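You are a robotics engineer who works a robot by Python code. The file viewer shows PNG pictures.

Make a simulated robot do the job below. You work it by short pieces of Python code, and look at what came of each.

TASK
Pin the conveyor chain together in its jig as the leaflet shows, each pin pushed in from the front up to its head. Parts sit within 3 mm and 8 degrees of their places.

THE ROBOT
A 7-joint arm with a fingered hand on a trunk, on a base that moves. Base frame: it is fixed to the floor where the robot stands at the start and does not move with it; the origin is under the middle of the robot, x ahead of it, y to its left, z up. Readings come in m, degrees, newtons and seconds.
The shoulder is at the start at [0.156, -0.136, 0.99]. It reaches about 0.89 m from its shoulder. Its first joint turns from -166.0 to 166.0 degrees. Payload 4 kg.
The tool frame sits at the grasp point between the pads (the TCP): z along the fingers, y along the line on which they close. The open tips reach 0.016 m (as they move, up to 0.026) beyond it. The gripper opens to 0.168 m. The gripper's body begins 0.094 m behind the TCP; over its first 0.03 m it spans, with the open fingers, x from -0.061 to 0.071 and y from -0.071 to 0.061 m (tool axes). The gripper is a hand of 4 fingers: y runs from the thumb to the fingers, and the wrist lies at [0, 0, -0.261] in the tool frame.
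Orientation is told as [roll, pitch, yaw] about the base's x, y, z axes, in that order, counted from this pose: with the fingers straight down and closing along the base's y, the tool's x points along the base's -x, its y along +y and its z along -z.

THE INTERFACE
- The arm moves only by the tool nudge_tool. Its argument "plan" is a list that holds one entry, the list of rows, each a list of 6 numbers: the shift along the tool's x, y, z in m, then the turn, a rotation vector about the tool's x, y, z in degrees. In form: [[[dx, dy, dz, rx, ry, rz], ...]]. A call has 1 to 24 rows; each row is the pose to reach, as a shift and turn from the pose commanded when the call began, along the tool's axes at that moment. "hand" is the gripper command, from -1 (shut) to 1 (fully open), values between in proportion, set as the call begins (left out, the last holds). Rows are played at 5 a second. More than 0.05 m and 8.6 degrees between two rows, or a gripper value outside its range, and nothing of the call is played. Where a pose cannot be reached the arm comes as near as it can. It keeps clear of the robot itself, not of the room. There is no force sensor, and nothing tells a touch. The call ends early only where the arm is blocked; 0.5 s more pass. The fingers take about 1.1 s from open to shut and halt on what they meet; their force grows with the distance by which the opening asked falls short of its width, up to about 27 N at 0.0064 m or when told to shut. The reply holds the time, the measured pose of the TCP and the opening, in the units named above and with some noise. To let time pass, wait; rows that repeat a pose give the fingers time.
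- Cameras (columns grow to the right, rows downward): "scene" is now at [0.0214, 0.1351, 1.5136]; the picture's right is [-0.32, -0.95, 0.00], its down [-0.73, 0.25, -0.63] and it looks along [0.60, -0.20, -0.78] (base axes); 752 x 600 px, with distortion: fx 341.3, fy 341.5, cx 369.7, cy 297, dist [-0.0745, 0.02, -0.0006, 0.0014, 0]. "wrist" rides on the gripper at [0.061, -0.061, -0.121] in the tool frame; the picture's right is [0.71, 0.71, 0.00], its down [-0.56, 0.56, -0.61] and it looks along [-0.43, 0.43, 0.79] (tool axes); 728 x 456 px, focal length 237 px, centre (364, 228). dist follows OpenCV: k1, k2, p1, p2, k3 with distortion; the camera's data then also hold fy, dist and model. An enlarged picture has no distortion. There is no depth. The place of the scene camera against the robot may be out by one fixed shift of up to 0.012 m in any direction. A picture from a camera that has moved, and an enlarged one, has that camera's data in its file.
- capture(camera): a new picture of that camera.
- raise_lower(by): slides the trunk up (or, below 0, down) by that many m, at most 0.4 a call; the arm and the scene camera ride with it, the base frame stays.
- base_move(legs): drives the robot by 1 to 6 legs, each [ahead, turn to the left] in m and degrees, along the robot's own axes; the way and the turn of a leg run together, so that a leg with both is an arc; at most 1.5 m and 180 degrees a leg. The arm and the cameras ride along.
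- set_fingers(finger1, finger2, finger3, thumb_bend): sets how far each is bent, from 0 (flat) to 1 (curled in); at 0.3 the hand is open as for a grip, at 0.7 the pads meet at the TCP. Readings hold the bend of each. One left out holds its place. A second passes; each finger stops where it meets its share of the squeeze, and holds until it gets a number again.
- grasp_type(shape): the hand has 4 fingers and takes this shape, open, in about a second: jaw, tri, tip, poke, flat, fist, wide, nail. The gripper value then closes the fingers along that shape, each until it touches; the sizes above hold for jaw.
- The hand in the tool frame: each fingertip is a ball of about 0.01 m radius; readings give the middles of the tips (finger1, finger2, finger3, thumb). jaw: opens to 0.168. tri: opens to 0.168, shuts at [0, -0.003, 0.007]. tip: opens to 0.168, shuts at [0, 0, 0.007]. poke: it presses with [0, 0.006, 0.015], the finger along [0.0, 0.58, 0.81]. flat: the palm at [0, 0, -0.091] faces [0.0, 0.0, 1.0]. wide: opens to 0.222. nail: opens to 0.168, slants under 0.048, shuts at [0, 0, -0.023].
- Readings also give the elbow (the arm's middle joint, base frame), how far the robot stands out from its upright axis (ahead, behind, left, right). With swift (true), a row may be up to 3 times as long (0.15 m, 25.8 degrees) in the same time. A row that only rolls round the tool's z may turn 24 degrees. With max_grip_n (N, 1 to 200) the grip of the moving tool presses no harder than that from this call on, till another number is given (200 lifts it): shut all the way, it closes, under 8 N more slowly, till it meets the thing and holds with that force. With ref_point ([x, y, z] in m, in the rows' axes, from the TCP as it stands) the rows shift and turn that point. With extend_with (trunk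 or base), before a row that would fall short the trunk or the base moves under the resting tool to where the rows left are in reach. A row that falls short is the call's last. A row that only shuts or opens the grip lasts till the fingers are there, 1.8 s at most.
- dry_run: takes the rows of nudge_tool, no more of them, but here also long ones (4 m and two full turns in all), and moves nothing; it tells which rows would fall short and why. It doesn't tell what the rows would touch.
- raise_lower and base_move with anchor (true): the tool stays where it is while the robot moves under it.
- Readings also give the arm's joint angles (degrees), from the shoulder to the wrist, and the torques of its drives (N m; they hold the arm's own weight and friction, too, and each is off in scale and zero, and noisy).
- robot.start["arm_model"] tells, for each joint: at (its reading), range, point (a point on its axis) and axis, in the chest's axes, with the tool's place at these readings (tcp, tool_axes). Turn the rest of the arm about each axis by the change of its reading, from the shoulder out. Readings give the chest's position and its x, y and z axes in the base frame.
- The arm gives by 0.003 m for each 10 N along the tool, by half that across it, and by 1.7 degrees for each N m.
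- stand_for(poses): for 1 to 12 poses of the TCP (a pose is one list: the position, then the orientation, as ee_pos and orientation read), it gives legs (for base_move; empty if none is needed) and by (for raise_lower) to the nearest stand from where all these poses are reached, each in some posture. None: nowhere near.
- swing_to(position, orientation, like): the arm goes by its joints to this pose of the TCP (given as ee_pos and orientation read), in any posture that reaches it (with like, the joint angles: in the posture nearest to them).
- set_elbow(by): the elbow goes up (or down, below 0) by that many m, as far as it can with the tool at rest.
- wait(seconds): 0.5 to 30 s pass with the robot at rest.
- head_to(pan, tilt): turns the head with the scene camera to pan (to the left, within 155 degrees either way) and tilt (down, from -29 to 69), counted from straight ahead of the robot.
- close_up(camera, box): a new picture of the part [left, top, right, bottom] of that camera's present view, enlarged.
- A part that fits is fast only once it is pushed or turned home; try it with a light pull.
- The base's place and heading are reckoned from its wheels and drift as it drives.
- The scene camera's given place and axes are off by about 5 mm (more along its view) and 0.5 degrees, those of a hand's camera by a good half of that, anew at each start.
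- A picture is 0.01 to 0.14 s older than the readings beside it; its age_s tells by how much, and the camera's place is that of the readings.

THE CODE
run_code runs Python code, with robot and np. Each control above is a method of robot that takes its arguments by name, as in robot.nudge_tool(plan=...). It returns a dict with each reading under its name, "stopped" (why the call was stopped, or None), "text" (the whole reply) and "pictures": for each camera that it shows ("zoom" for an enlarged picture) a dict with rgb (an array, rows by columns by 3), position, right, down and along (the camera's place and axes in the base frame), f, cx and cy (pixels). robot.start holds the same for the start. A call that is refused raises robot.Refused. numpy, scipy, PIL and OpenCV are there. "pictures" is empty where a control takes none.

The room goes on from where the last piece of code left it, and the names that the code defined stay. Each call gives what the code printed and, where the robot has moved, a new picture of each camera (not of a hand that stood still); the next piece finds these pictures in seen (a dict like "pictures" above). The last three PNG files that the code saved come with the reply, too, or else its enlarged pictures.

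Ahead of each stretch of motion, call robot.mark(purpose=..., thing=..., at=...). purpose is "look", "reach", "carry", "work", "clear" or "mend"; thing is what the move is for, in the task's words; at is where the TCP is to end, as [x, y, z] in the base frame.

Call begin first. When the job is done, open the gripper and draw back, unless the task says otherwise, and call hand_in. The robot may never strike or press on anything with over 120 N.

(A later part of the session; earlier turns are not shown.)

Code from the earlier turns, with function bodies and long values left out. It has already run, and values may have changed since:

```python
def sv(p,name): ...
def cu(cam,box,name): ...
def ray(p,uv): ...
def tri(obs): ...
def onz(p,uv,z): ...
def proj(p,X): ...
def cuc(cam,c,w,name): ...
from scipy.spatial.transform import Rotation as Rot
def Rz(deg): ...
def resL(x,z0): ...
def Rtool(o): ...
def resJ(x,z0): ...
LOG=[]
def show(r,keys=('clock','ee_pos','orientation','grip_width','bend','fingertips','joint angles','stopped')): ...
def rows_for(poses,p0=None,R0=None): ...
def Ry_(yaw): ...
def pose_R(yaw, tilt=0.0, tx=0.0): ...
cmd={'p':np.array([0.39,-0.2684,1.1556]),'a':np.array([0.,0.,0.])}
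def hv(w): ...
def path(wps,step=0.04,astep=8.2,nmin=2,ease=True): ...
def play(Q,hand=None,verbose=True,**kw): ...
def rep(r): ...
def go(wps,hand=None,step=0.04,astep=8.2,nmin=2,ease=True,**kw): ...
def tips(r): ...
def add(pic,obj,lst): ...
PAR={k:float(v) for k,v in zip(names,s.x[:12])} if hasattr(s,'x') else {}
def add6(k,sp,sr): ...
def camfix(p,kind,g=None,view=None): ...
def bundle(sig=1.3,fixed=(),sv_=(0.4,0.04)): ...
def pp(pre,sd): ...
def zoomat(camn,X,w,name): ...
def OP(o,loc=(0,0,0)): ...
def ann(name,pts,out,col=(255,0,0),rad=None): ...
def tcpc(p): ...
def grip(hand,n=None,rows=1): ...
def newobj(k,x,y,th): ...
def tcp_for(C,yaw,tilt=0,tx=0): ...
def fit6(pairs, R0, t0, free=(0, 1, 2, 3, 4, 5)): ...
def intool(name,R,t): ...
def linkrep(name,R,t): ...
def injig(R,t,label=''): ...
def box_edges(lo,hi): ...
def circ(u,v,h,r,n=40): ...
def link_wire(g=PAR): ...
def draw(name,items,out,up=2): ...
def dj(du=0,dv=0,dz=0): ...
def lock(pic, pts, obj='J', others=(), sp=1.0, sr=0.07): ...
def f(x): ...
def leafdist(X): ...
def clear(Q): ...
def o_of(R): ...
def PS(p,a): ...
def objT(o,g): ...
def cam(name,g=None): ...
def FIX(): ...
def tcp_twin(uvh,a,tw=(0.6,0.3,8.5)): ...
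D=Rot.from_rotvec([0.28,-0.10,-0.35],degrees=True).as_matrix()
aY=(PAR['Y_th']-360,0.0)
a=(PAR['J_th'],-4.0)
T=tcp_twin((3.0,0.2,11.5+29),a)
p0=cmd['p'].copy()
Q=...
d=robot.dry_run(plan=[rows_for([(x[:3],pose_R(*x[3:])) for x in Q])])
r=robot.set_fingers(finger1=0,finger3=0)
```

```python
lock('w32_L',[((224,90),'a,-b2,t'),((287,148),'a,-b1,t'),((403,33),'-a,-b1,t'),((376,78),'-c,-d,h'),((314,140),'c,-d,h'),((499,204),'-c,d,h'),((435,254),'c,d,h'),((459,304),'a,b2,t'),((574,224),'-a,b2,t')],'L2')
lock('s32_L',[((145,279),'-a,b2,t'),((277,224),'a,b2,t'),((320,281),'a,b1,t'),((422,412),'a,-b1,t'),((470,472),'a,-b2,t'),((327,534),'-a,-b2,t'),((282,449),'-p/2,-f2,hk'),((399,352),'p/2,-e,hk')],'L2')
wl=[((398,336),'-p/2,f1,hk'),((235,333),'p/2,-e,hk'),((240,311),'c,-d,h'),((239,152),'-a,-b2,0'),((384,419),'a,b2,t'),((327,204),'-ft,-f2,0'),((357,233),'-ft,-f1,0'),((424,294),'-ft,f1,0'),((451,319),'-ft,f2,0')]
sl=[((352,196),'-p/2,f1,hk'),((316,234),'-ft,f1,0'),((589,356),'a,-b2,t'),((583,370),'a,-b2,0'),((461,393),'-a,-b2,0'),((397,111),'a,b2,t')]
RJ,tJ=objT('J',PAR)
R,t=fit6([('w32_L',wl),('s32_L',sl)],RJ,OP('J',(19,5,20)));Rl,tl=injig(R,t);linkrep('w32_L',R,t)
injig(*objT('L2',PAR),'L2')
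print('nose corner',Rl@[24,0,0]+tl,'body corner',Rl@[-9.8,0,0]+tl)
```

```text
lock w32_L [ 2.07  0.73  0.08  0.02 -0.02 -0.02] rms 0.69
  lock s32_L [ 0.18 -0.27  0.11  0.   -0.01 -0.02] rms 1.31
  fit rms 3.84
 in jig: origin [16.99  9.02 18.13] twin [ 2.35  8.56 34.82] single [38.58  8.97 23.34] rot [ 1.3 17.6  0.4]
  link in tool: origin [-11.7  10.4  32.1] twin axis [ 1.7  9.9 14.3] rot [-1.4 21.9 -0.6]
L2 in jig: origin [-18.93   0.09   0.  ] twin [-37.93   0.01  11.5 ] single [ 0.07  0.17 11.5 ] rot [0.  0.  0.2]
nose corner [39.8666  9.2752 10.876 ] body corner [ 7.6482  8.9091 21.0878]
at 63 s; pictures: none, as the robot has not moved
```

```python
def resid(prs,R,t):
    for n,l in prs:
        c=cam(n);print(n,[(s,(proj(c,R@np.array(eval(s,{},PAR),float)/1000+t)[0]-uv).round(0).tolist()) for uv,s in l])
def fitrob(prs,R0,t0,thr=5,**kw):
    R,t=fit6(prs,R0,t0,**kw)
    p2=[(n,[(uv,s) for uv,s in l if np.linalg.norm(proj(cam(n),R@np.array(eval(s,{},PAR),float)/1000+t)[0]-uv)<thr]) for n,l in prs]
    bad=[(n,s) for (n,l),(_,l2) in zip(prs,p2) for uv,s in l if (uv,s) not in l2]
    if bad: print('  dropped',bad);R,t=fit6(p2,R,t,**kw)
    return R,t
R,t=fitrob([('w32_L',wl),('s32_L',sl)],RJ,OP('J',(19,5,20)));Rl,tl=injig(R,t)
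tw=Rl@[-19,0,PAR['hk']]+tl
# move: twin axis to u=+2.2, v=0.1, h=29; lean 3 degrees more about the twin axis
a0=cmd['a'].copy();a=(a0[0]-0.3,-7.0,0.0)
twt=cmd['R'].T@(R@np.array([-19,0,PAR['hk']])/1000+t-cmd['p'])
def twin_to(d,a): return cmd['p']+cmd['R']@twt+dj(*d)-pose_R(*a)@twt
dd=np.array([2.2,0.1,29.0])-tw;print(dd)
if abs(dd[1]+8.4)<1:
    r=go([(twin_to((dd[0],dd[1],-1),a),a),(twin_to(dd,a),a)],step=0.004);r33=r;print(r['joint torques'],r['bend'])
    cu('wrist',[290,110,450,260],'w33_L')
    zoomat('scene',OP('J',(0,0,14)),66,'s33_L')
```

```text
fit rms 3.84
  dropped [('w32_L', 'c,-d,h')]
  fit rms 0.93
 in jig: origin [16.72  8.67 18.6 ] twin [ 2.12  8.25 35.34] single [38.32  8.59 23.76] rot [ 1.3 17.7  0.3]
[ 0.0779 -8.1543 -6.3367]
t 64.0 pos [0.6383, -0.1577, 0.9155] ori [0.0, -7.2, -82.2] err mm [-0.1  0.3  1.1] err deg [-0.2  -0.03  0.25] w 0.1083
  tips [-0.0004, 0.0343, 0.0112] [0.0, -0.0198, 0.0118] q [92.3, -100.4, 28.4, 90.9, 14.5, 60.0, -12.4] chest z 1.068
[0.68, -0.08, -14.71, -5.49, 0.16, -0.13, -0.03] [0.09, 0.57, 0.09, 0.69]
at 64 s; pictures: scene, wrist, w33_L.png, s33_L.png
```

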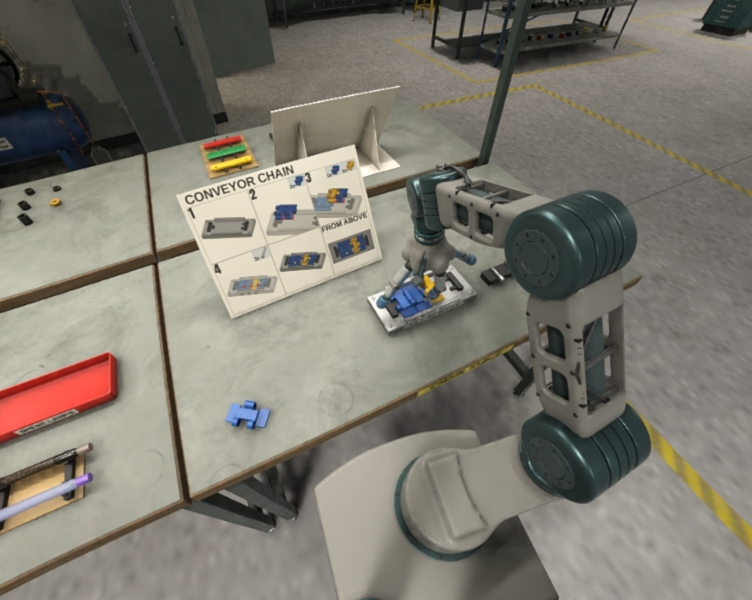

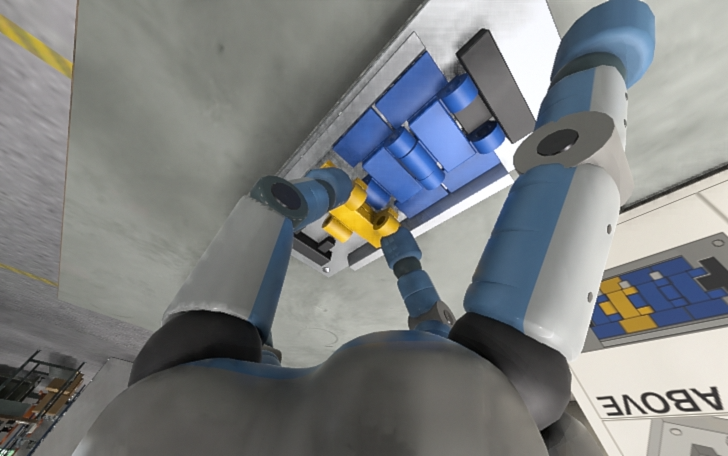

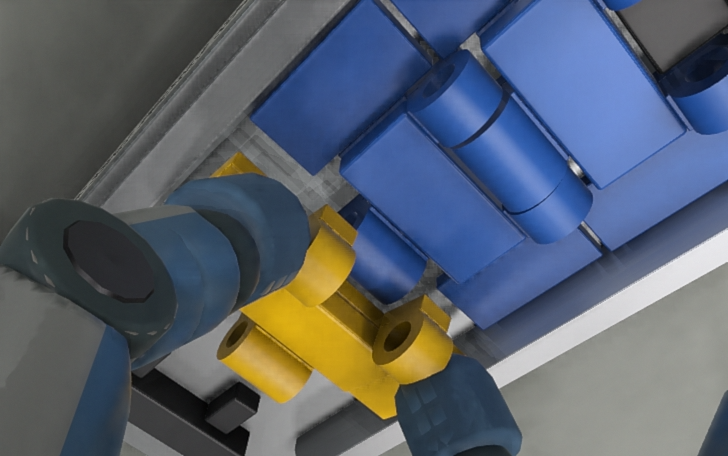

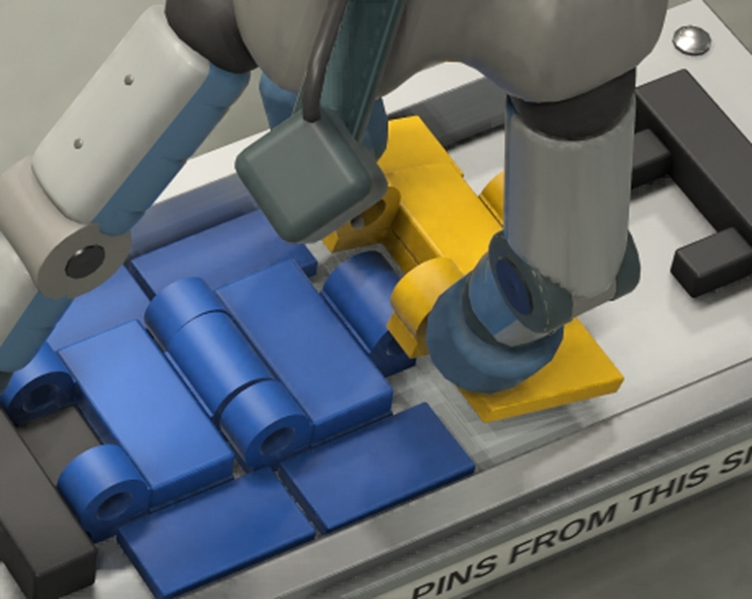

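```python
lock('w33_L',[((250,118),'a,-b2,t'),((313,176),'a,-b1,t'),((432,64),'-a,-b1,t'),((405,110),'-c,-d,h'),((340,172),'c,-d,h'),((526,237),'-c,d,h'),((460,286),'c,d,h'),((483,330),'a,b2,t'),((601,254),'-a,b2,t')],'L2')
lock('s33_L',[((130,262),'-a,b2,t'),((317,261),'a,b1,t'),((426,402),'a,-b1,t'),((475,465),'a,-b2,t'),((325,531),'-a,-b2,t'),((278,442),'-p/2,-f2,hk'),((278,464),'-a,-b1,t')],'L2')
wl=[((398,336),'-p/2,f1,hk'),((235,333),'p/2,-e,hk'),((239,152),'-a,-b2,0'),((384,419),'a,b2,t'),((327,204),'-ft,-f2,0'),((357,233),'-ft,-f1,0'),((424,294),'-ft,f1,0'),((451,319),'-ft,f2,0')]
sl=[((624,377),'a,-b2,t'),((619,391),'a,-b2,0'),((488,423),'-a,-b2,0'),((416,115),'a,b2,t'),((411,359),'-ft,-f2,0')]
R,t=fitrob([('w33_L',wl),('s33_L',sl)],R,t);Rl,tl=injig(R,t)
tw=Rl@[-19,0,PAR['hk']]+tl
print('nose corner',Rl@[24,0,0]+tl,'body corner',Rl@[-9.8,0,0]+tl)
F1=tips(r33)[0];print('finger1 in jig',RJ.T@(F1-tJ)*1000)
dd=np.array([2.2,0.1,11.7])-tw;print(dd)
if np.abs(dd[:2]).max()<1.5:
    p0=cmd['p'].copy();a=tuple(cmd['a'])
    Q=np.array([np.r_[p0+dj(dd[0]+du,dd[1],dz),a] for du,dz in ((0,-1.5),(0,-5),(0,-9),(-0.2,-12.5),(-0.8,dd[2]+2.5),(-1.6,dd[2]+0.8),(-2.1,dd[2]))])
    r=play(Q);r34=r;print(r['joint torques'],r['bend'])
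    cu('wrist',[290,110,450,260],'w34_L')
    zoomat('scene',OP('J',(0,0,10)),66,'s34_L')
```

```text
lock w33_L [ 1.76 -0.24 -0.46  0.02 -0.01 -0.03] rms 1.17
  lock s33_L [ 0.42 -0.3  -0.01  0.01 -0.02 -0.03] rms 1.29
  fit rms 1.07
 in jig: origin [17.96  1.48 13.68] twin [ 2.64  0.88 29.75] single [39.31  1.48 19.81] rot [ 1.6 15.2  0.7]
nose corner [41.1227  1.8561  7.4084] body corner [ 8.5034  1.3197 16.2477]
finger1 in jig [-118.2072   -8.4135   37.3611]
[ -0.4354  -0.7751 -18.0454]
t 65.6 pos [0.6367, -0.1555, 0.8982] ori [0.0, -7.2, -82.2] err mm [-0.6  0.1  1.8] err deg [-0.2  -0.03  0.25] w 0.1083
  tips [-0.0004, 0.0343, 0.0112] [0.0, -0.0198, 0.0118] q [95.9, -103.9, 31.9, 89.5, 13.7, 57.9, -11.5] chest z 1.0708
[0.08, 0.27, -13.99, -4.51, 0.17, 0.37, -0.03] [0.09, 0.57, 0.09, 0.69]
at 66 s; pictures: scene, wrist, w34_L.png, s34_L.png
```

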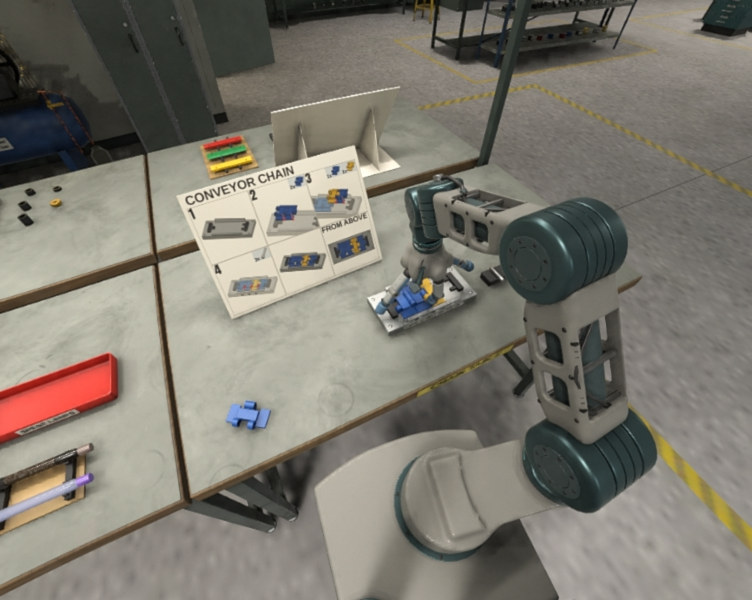

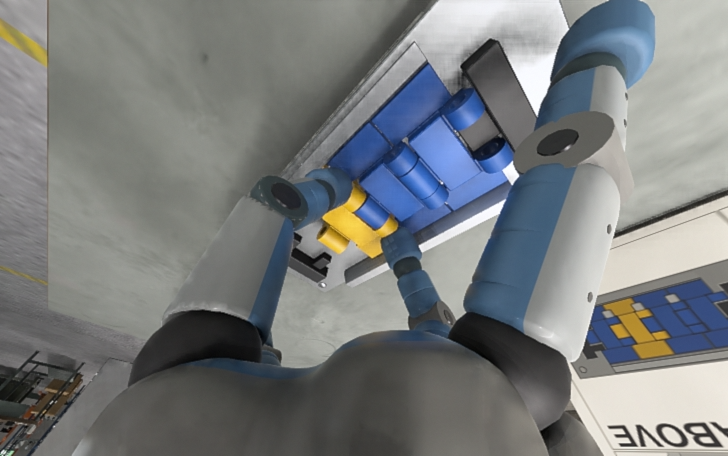

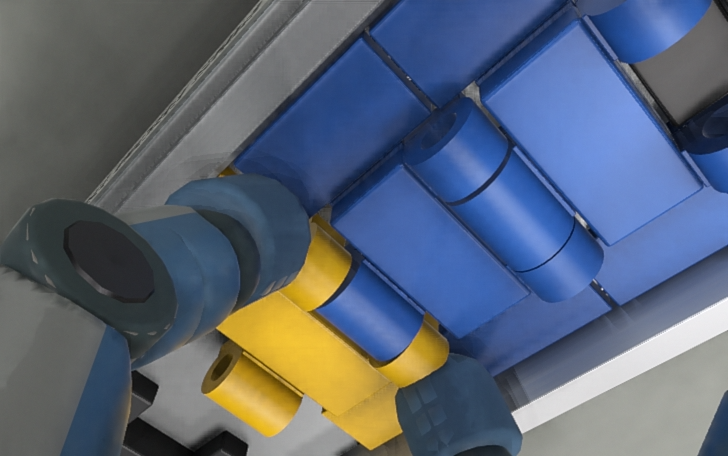

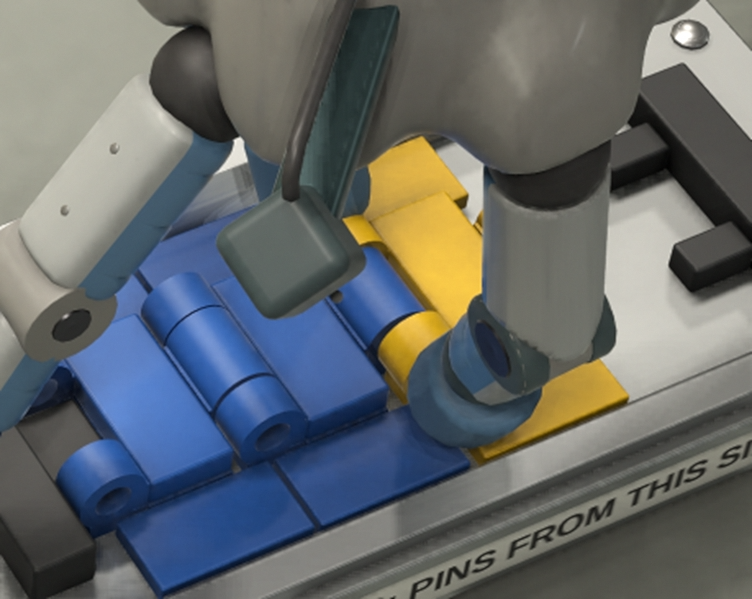

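```python
lock('s34_L',[((689,34),'su,sb,1'),((636,80),'s1,sw,sh'),((683,63),'s2,sw,sh'),((672,249),'pr,-g1,ph'),((695,270),'pr,-g2,ph'),((33,563),'-s2,-sw,sh'),((94,541),'-s1,-sw,sh')])
for nm,u,l in (('L1',-57,[((116,526),'-a,-b1,t'),((161,594),'-a,-b2,t'),((267,462),'a,-b1,t'),((315,527),'a,-b2,t'),((113,499),'-p/2,-f2,hk')]),
 ('L2',-19,[((273,461),'-a,-b1,t'),((321,526),'-a,-b2,t'),((470,461),'a,-b2,t'),((273,438),'-p/2,-f2,hk'),((138,266),'-a,b2,t')]),
 ('Y',19,[((629,398),'a,-b2,t'),((486,459),'-a,-b2,t'),((422,136),'a,b2,t'),((467,196),'a,b1,t')])):
    R,t=fitrob([('s34_L',l)],RJ,OP('J',(u,0,0)),free=(0,1,5));injig(R,t,nm)
```

```text
lock s34_L [-1.04 -0.06  0.05 -0.12  0.03  0.13] rms 2.59
  fit rms 1.26
L1 in jig: origin [-58.24  -1.03   0.  ] twin [-77.23  -1.15  11.5 ] single [-39.24  -0.92  11.5 ] rot [0.  0.  0.4]
  fit rms 4.31
  dropped [('s34_L', 'a,-b2,t'), ('s34_L', '-a,b2,t')]
  fit rms 0.75
L2 in jig: origin [-20.12  -1.22   0.  ] twin [-39.12  -1.27  11.5 ] single [-1.12 -1.18 11.5 ] rot [0.  0.  0.1]
  fit rms 2.04
Y in jig: origin [20.28 -0.75  0.  ] twin [ 1.28 -0.89 11.5 ] single [39.28 -0.6  11.5 ] rot [0.  0.  0.4]
at 66 s; pictures: none, as the robot has not moved
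```

```python
lock('w34_L',[((579,18),'-c,-d,h'),((480,100),'c,-d,h'),((703,184),'-c,d,h'),((608,247),'c,d,h'),((620,306),'a,b2,t')],'L1')
l2=[((402,163),'-c,-d,h'),((332,223),'c,-d,h'),((529,292),'-c,d,h'),((459,340),'c,d,h'),((363,37),'-a,-b2,t'),((611,307),'-a,b2,t')]
R2,t2=fitrob([('w34_L',l2)],RJ,OP('J',(-19,0,0)),free=(0,1,5));injig(R2,t2,'L2')
ly=[((222,367),'p/2,-e,hk'),((216,328),'c,-d,h'),((369,450),'a,b2,t'),((322,414),'a,b1,t')]
R3,t3=fitrob([('w34_L',ly)],RJ,OP('J',(19,0,0)),free=(0,1,5));injig(R3,t3,'Y')
draw('w34_L',[(link_wire(),R2,t2,(0,255,0)),(link_wire(),R3,t3,(255,0,0))],'a.png')
```

```text
lock w34_L [ 1.01 -0.59 -0.79  0.    0.    0.01] rms 1.29
  fit rms 1.15
L2 in jig: origin [-18.63   0.19   0.  ] twin [-37.63   0.28  11.5 ] single [ 0.37  0.1  11.5 ] rot [ 0.   0.  -0.3]
  fit rms 1.64
Y in jig: origin [21.98  1.57  0.  ] twin [ 2.98  1.95 11.5 ] single [40.97  1.19 11.5 ] rot [ 0.   0.  -1.1]
at 66 s; pictures: a.png
```

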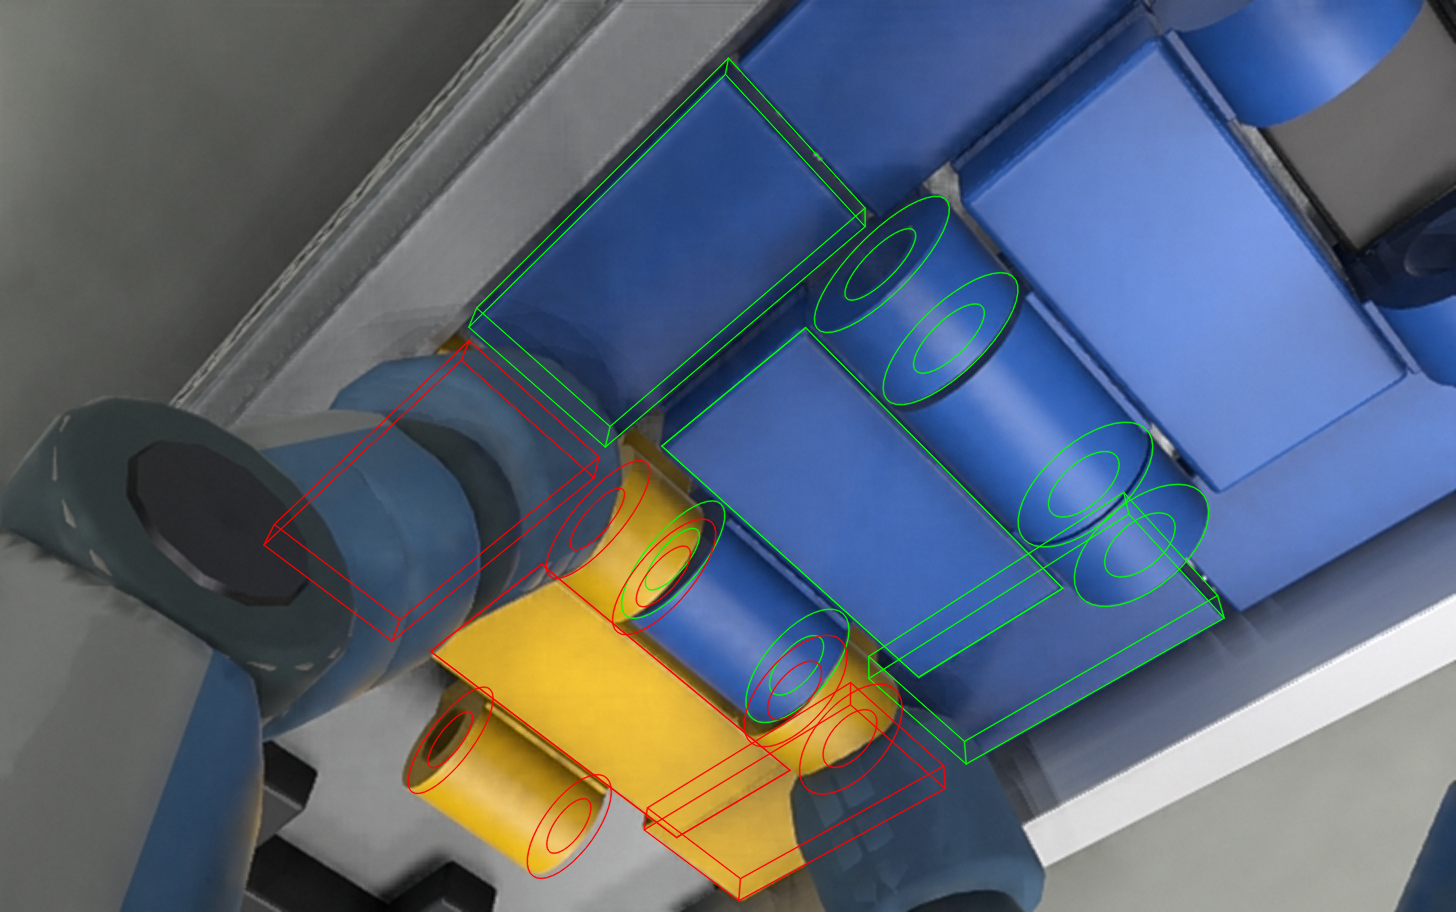

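```python
lock('s34_L',[((116,526),'-a,-b1,t'),((161,594),'-a,-b2,t'),((267,462),'a,-b1,t'),((315,527),'a,-b2,t'),((113,499),'-p/2,-f2,hk')],'L1')
sy=[((629,398),'a,-b2,t'),((486,459),'-a,-b2,t'),((422,136),'a,b2,t'),((467,196),'a,b1,t'),((600,359),'a,-b1,t')]
R3,t3=fitrob([('w34_L',ly),('s34_L',sy)],RJ,OP('J',(19,0,0)));injig(R3,t3,'Y')
draw('w34_L',[(link_wire(),R3,t3,(255,0,0))],'a.png')
draw('s34_L',[(link_wire(),R2,t2,(0,255,0)),(link_wire(),R3,t3,(255,0,0))],'b.png')
```

```text
lock s34_L [ 0.39 -0.97  0.22 -0.05 -0.03 -0.02] rms 1.29
  fit rms 7.19
  dropped [('w34_L', 'c,-d,h'), ('s34_L', 'a,-b1,t')]
  fit rms 0.54
Y in jig: origin [22.26  0.88 -0.33] twin [ 3.33  0.35 11.27] single [41.33  0.73 11.06] rot [1.7 0.3 0.6]
at 66 s; pictures: a.png, b.png
```

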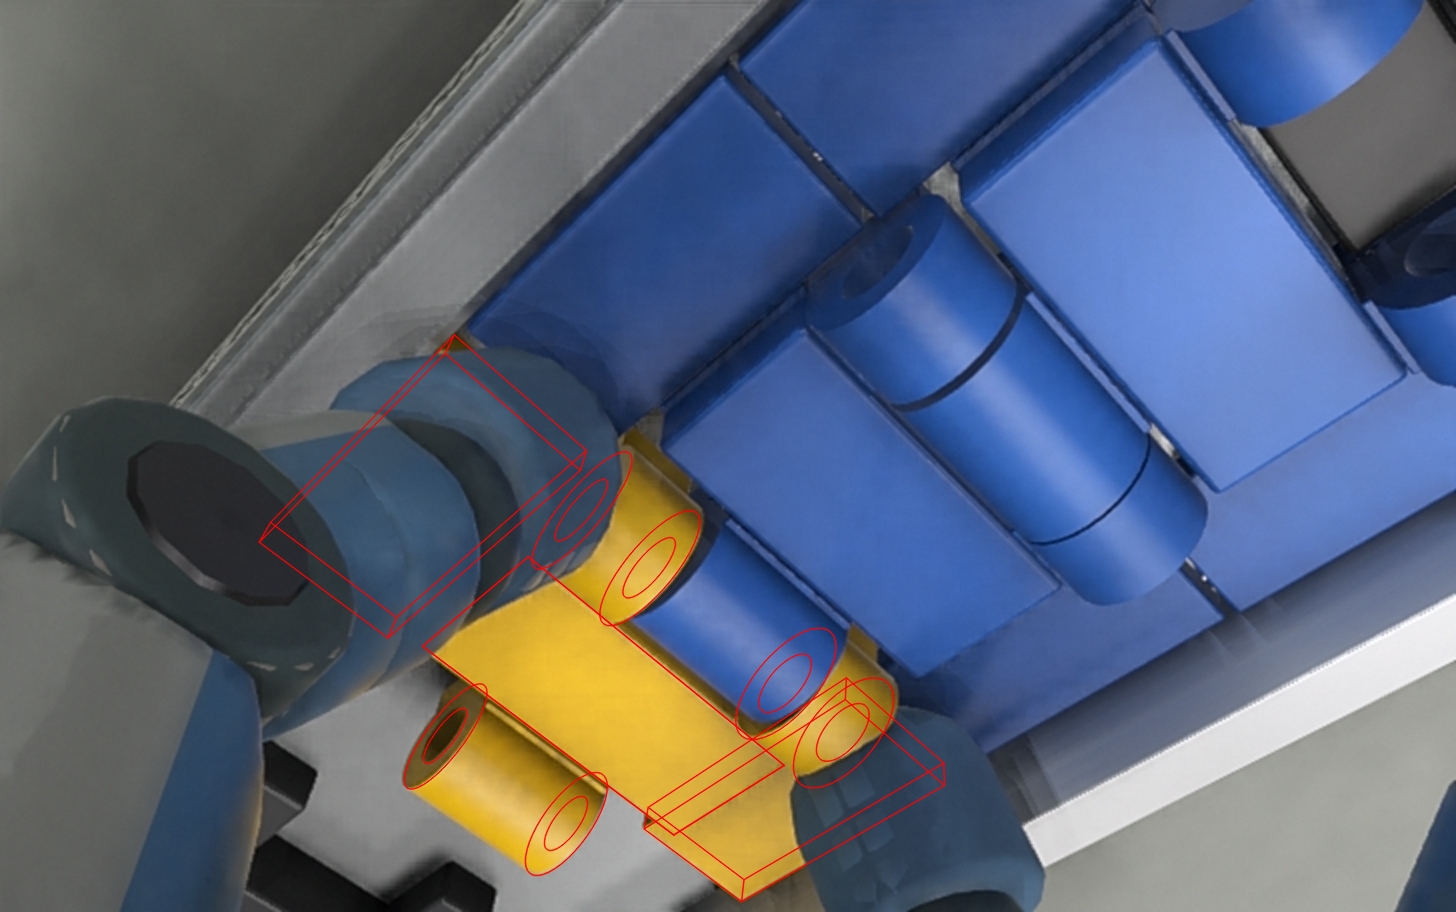

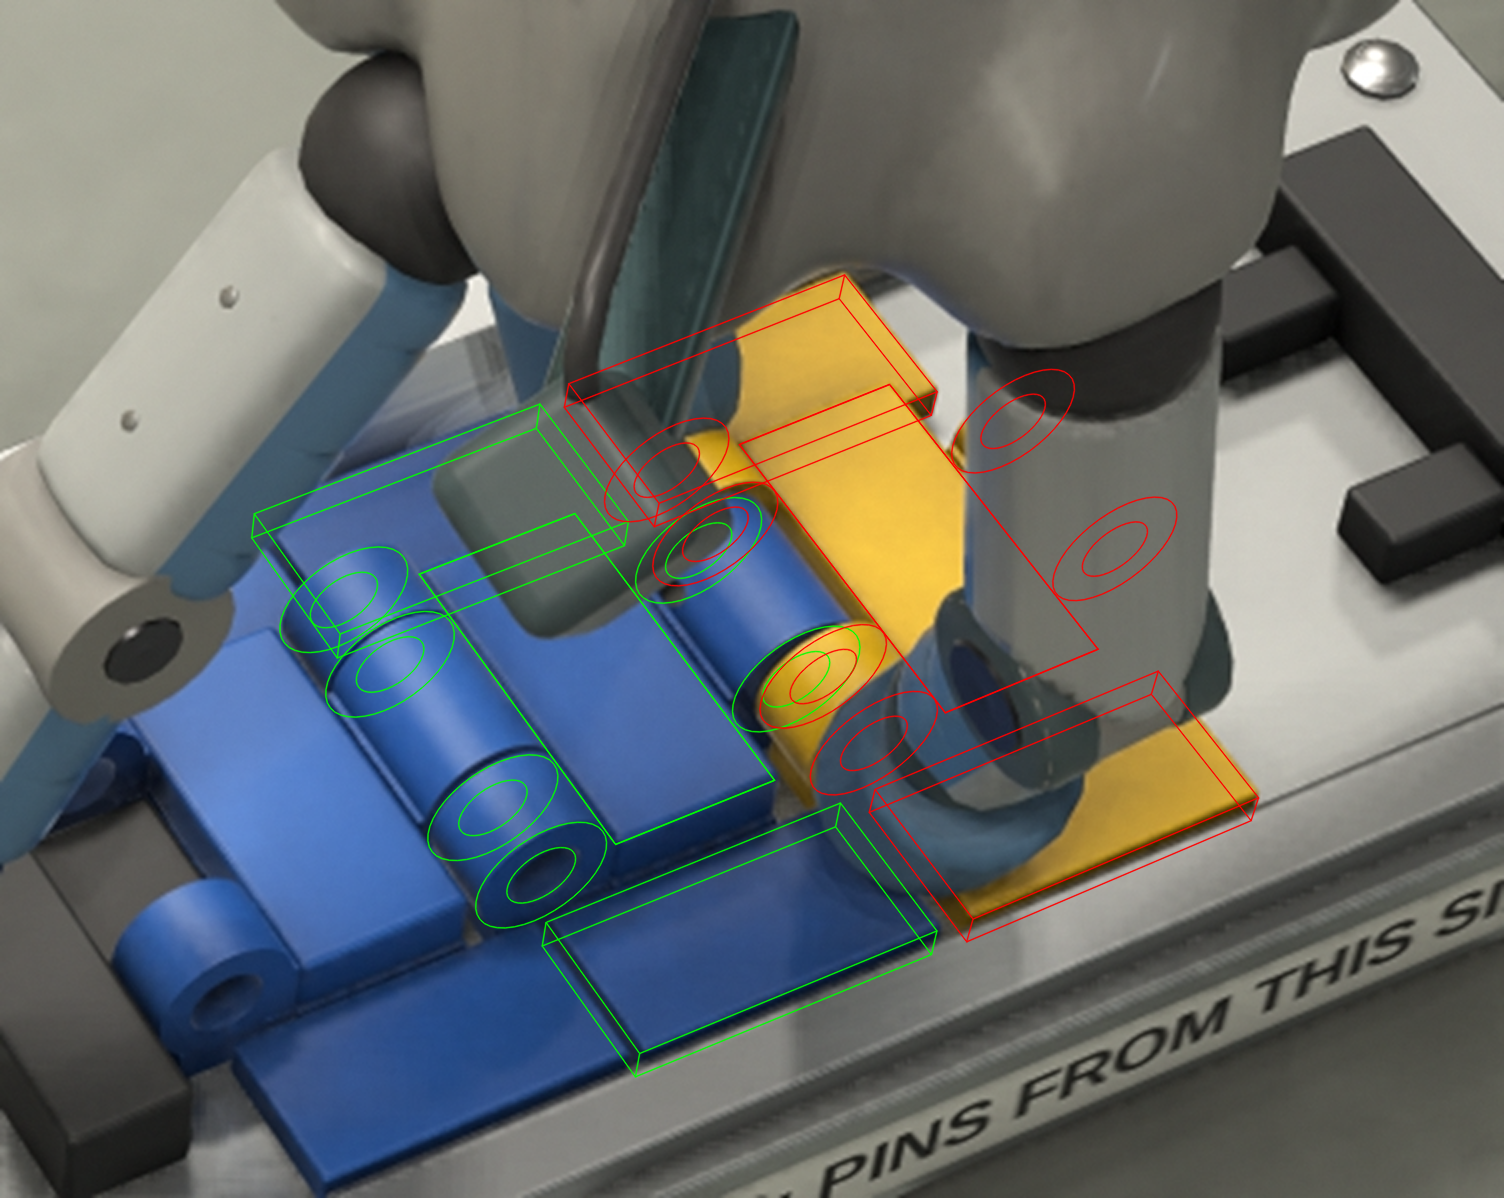

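```python
p0=cmd['p'].copy();a=tuple(cmd['a'])
Q=np.array([np.r_[p0+dj(*d),a] for d in ((-0.6,0,0.7),(-2.0,0,0.8),(-2.9,0,0.7))])
r=play(Q);r35=r;print(r['joint torques'],r['bend'])
cu('wrist',[290,110,450,260],'w35_L')
zoomat('scene',OP('J',(0,0,10)),66,'s35_L')
```

```text
t 66.2 pos [0.6374, -0.1549, 0.8979] ori [0.0, -7.2, -82.2] err mm [ 0.5 -2.2  0.8] err deg [-0.2  -0.03  0.25] w 0.1083
  tips [-0.0004, 0.0343, 0.0112] [0.0, -0.0198, 0.0118] q [95.7, -104.0, 31.8, 89.6, 13.7, 58.0, -11.2] chest z 1.0708
[-0.17, -0.33, -14.65, -4.7, 0.23, 0.29, -0.01] [0.09, 0.57, 0.09, 0.69]
at 66 s; pictures: scene, wrist, w35_L.png, s35_L.png
```

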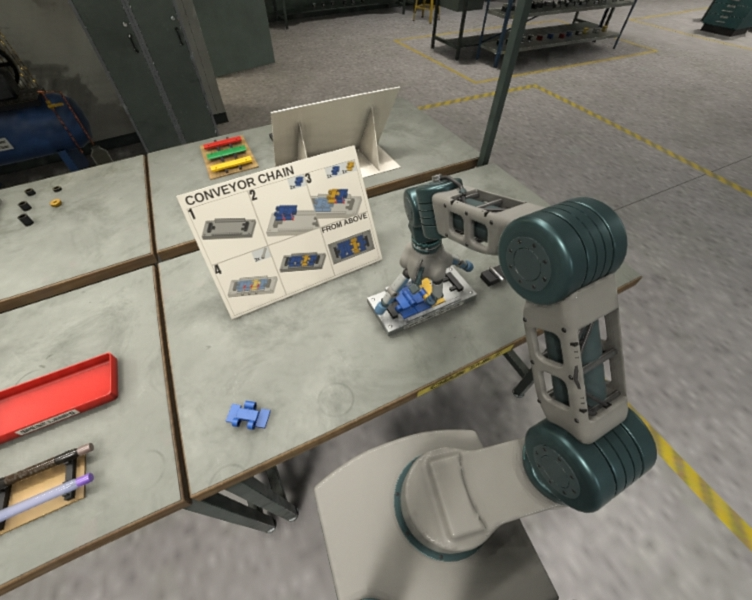

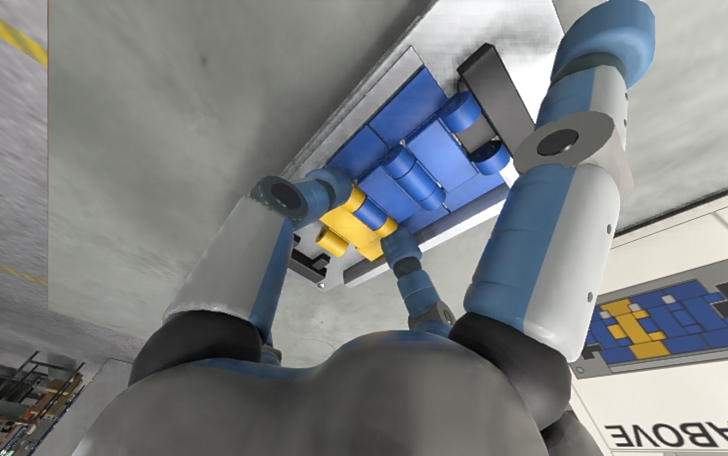

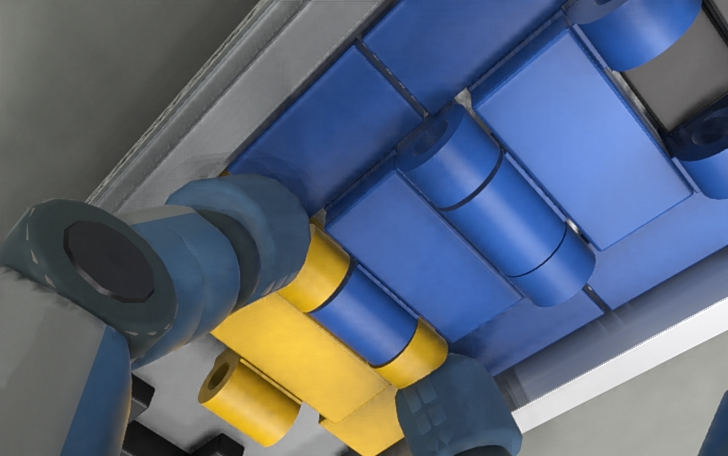

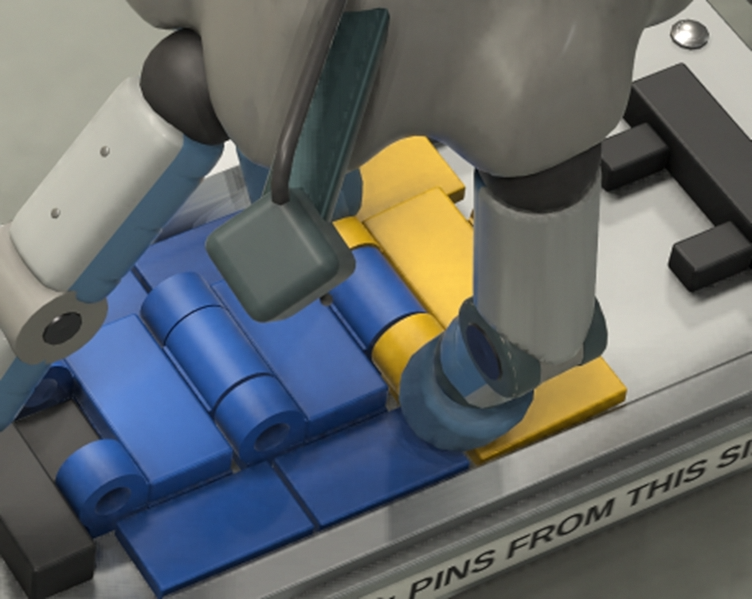

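```python
p0=cmd['p'].copy()
r=play(np.array([np.r_[p0+dj(0,0,1.2),a]]));r36=r;print(r['joint torques'],r['bend'])
cu('wrist',[290,110,450,270],'w36_L')
zoomat('scene',OP('J',(0,0,10)),66,'s36_L')
```

```text
t 66.7 pos [0.6367, -0.1533, 0.8991] ori [-0.1, -7.2, -82.2] err mm [-0.2 -0.6  0.8] err deg [-0.21  0.07  0.24] w 0.1083
  tips [-0.0004, 0.0343, 0.0112] [0.0, -0.0198, 0.0118] q [95.6, -104.0, 31.7, 89.5, 13.7, 58.1, -11.1] chest z 1.0708
[-0.08, 0.05, -15.31, -5.74, 0.28, -0.01, 0.0] [0.09, 0.57, 0.09, 0.69]
at 67 s; pictures: scene, wrist, w36_L.png, s36_L.png
```

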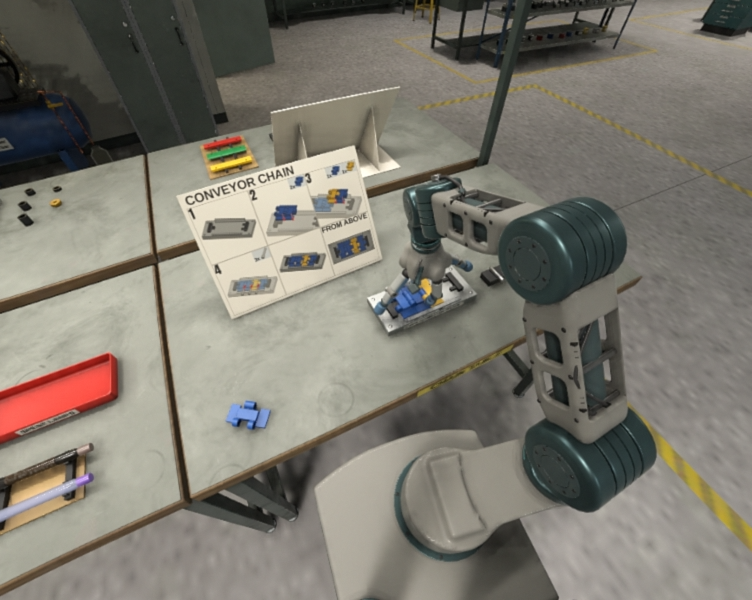

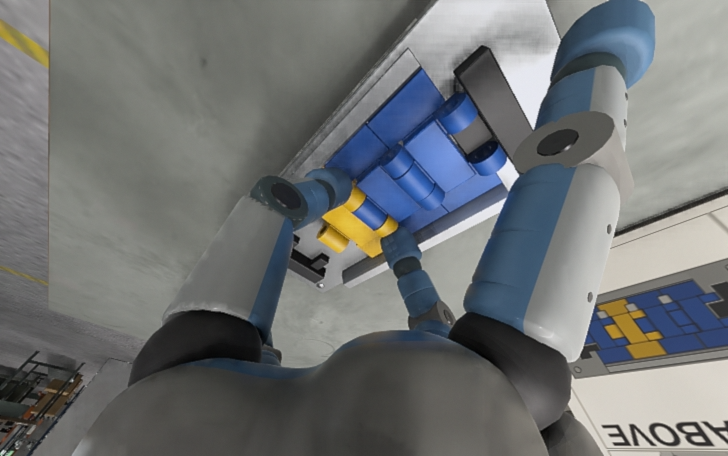

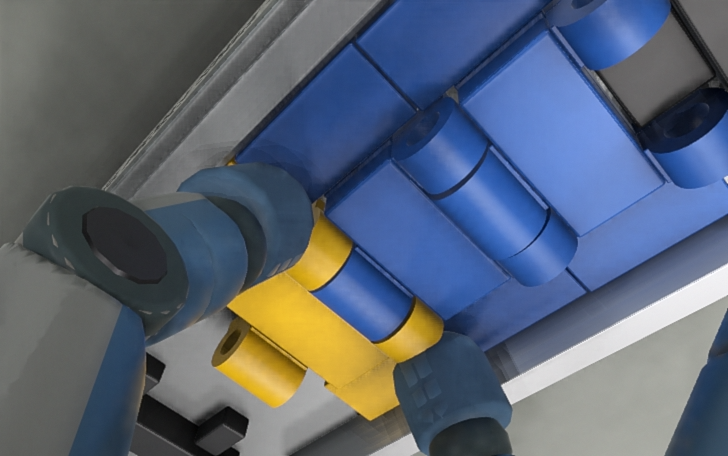

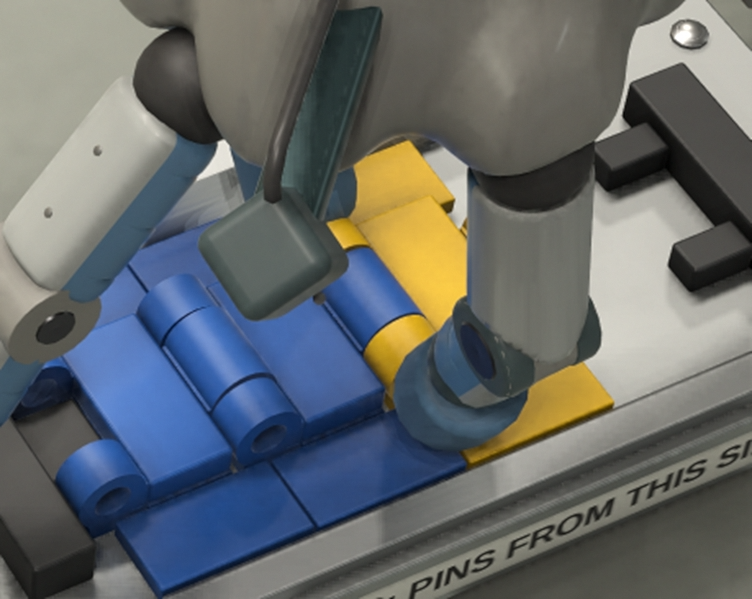

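```python
lock('s36_L',[((116,526),'-a,-b1,t'),((161,594),'-a,-b2,t'),((113,499),'-p/2,-f2,hk'),((135,313),'c,d,h'),((232,452),'c,-d,h')],'L1')
lock('w36_L',[((548,27),'-c,-d,h'),((459,104),'c,-d,h'),((665,182),'-c,d,h'),((580,237),'c,d,h')],'L1')
s2=[((270,463),'-a,-b1,t'),((318,527),'-a,-b2,t'),((465,463),'a,-b2,t'),((268,439),'-p/2,-f2,hk')]
w2=[((389,157),'-c,-d,h'),((325,215),'c,-d,h'),((509,278),'-c,d,h'),((445,322),'c,d,h'),((352,43),'-a,-b2,t')]
R2,t2=fitrob([('s36_L',s2),('w36_L',w2)],RJ,OP('J',(-19,0,0)),free=(0,1,5));injig(R2,t2,'L2')
sy=[((614,403),'a,-b2,t'),((470,463),'-a,-b2,t'),((409,140),'a,b2,t'),((455,201),'a,b1,t')]
wy=[((230,343),'p/2,-e,hk'),((369,421),'a,b2,t'),((325,387),'a,b1,t')]
R3,t3=fitrob([('w36_L',wy),('s36_L',sy)],RJ,OP('J',(19,0,0)));injig(R3,t3,'Y')
draw('w36_L',[(link_wire(),R2,t2,(0,255,0)),(link_wire(),R3,t3,(255,0,0))],'a.png')
```

```text
lock s36_L [ 0.5  -0.97  0.21 -0.06 -0.02  0.  ] rms 1.51
  lock w36_L [ 0.4  -0.69 -0.82 -0.    0.   -0.  ] rms 1.01
  fit rms 1.19
L2 in jig: origin [-19.23   0.2    0.  ] twin [-38.23   0.17  11.5 ] single [-0.23  0.23 11.5 ] rot [0.  0.  0.1]
  fit rms 0.61
Y in jig: origin [17.35 -0.38  2.24] twin [-1.55 -0.67 13.89] single [36.45 -0.6  13.57] rot [1.2 0.5 0.1]
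at 67 s; pictures: a.png
```

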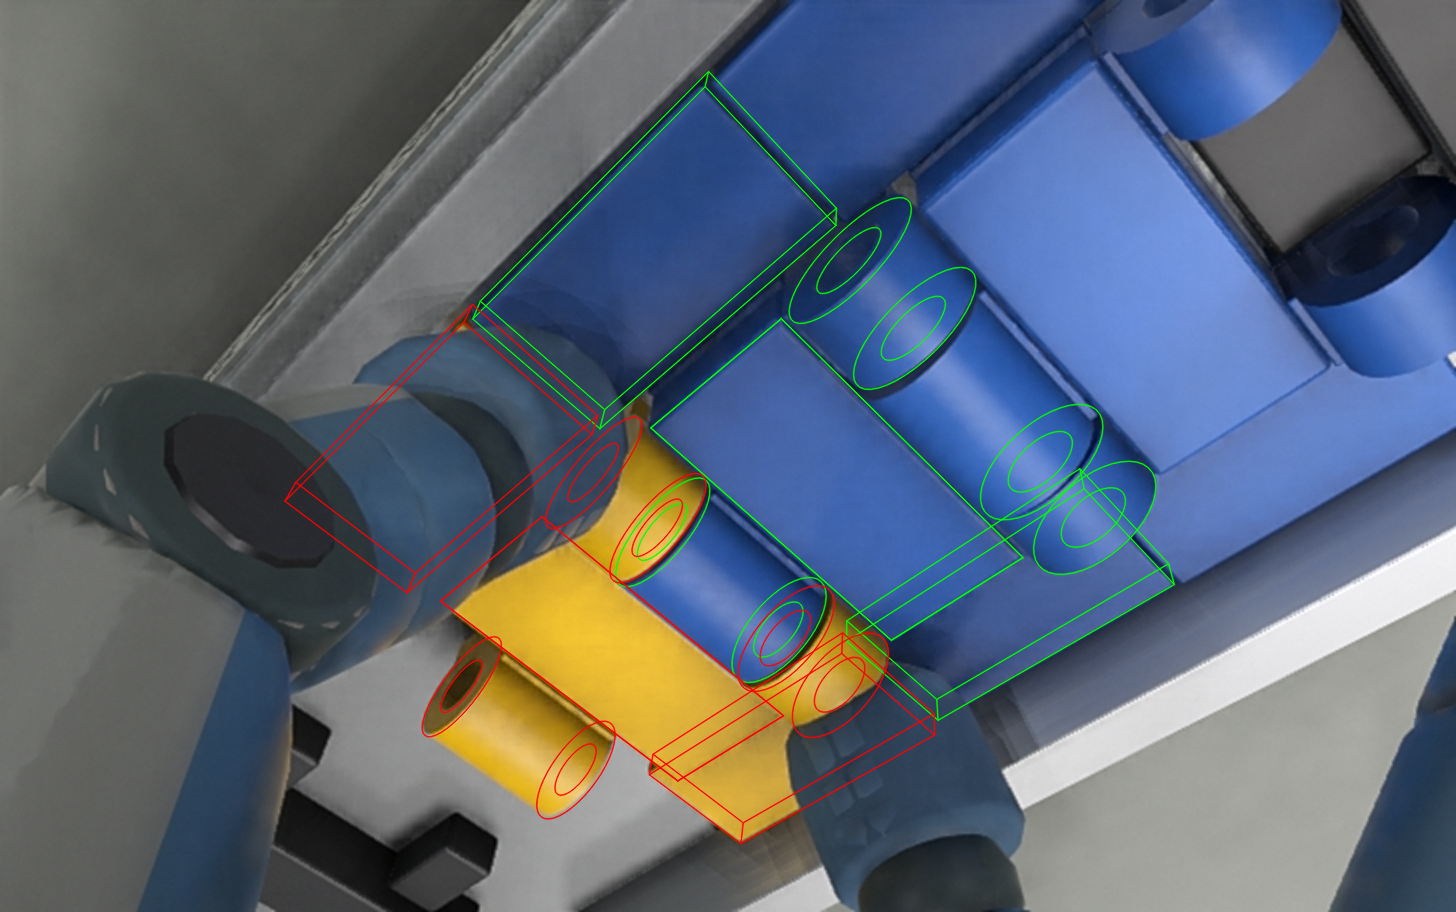

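```python
p0=cmd['p'].copy()
r=play(np.array([np.r_[p0+dj(0.9,0.3,-0.3),a],np.r_[p0+dj(0.9,0.3,-0.9),a]]));print(r['joint torques'])
zoomat('scene',OP('J',(0,0,10)),66,'s37_L')
robot.mark(purpose='clear',thing='yellow link',at=(cmd['p']+[0,0,0.03]).tolist())
r=grip(hv(0.060),rows=2);r38=r
cu('wrist',[290,110,450,270],'w38_L')
zoomat('scene',OP('J',(0,0,10)),66,'s38_L')
```

```text
t 67.4 pos [0.6371, -0.1538, 0.8991] ori [0.0, -7.2, -82.2] err mm [-0.2 -0.3  1.7] err deg [-0.2  -0.03  0.25] w 0.1083
  tips [-0.0004, 0.0343, 0.0112] [0.0, -0.0198, 0.0118] q [95.6, -103.9, 31.7, 89.5, 13.7, 58.1, -11.2] chest z 1.0708
[0.26, -0.12, -15.27, -5.39, 0.28, -0.14, -0.02]
t 69.0 pos [0.6369, -0.1533, 0.8994] ori [0.0, -7.2, -82.2] err mm [-0.4  0.2  2. ] err deg [-0.2  -0.03  0.25] w 0.0612
  tips [-0.0003, 0.0402, 0.007] [-0.0004, -0.0403, 0.0069] q [95.6, -103.9, 31.7, 89.5, 13.7, 58.1, -11.2] chest z 1.0708
  torques [0.07, 0.17, -14.9, -5.55, 0.23, -0.06, -0.05] bend [0.06, 0.56, 0.05, 0.55]
at 69 s; pictures: scene, wrist, s37_L.png, w38_L.png, s38_L.png
```

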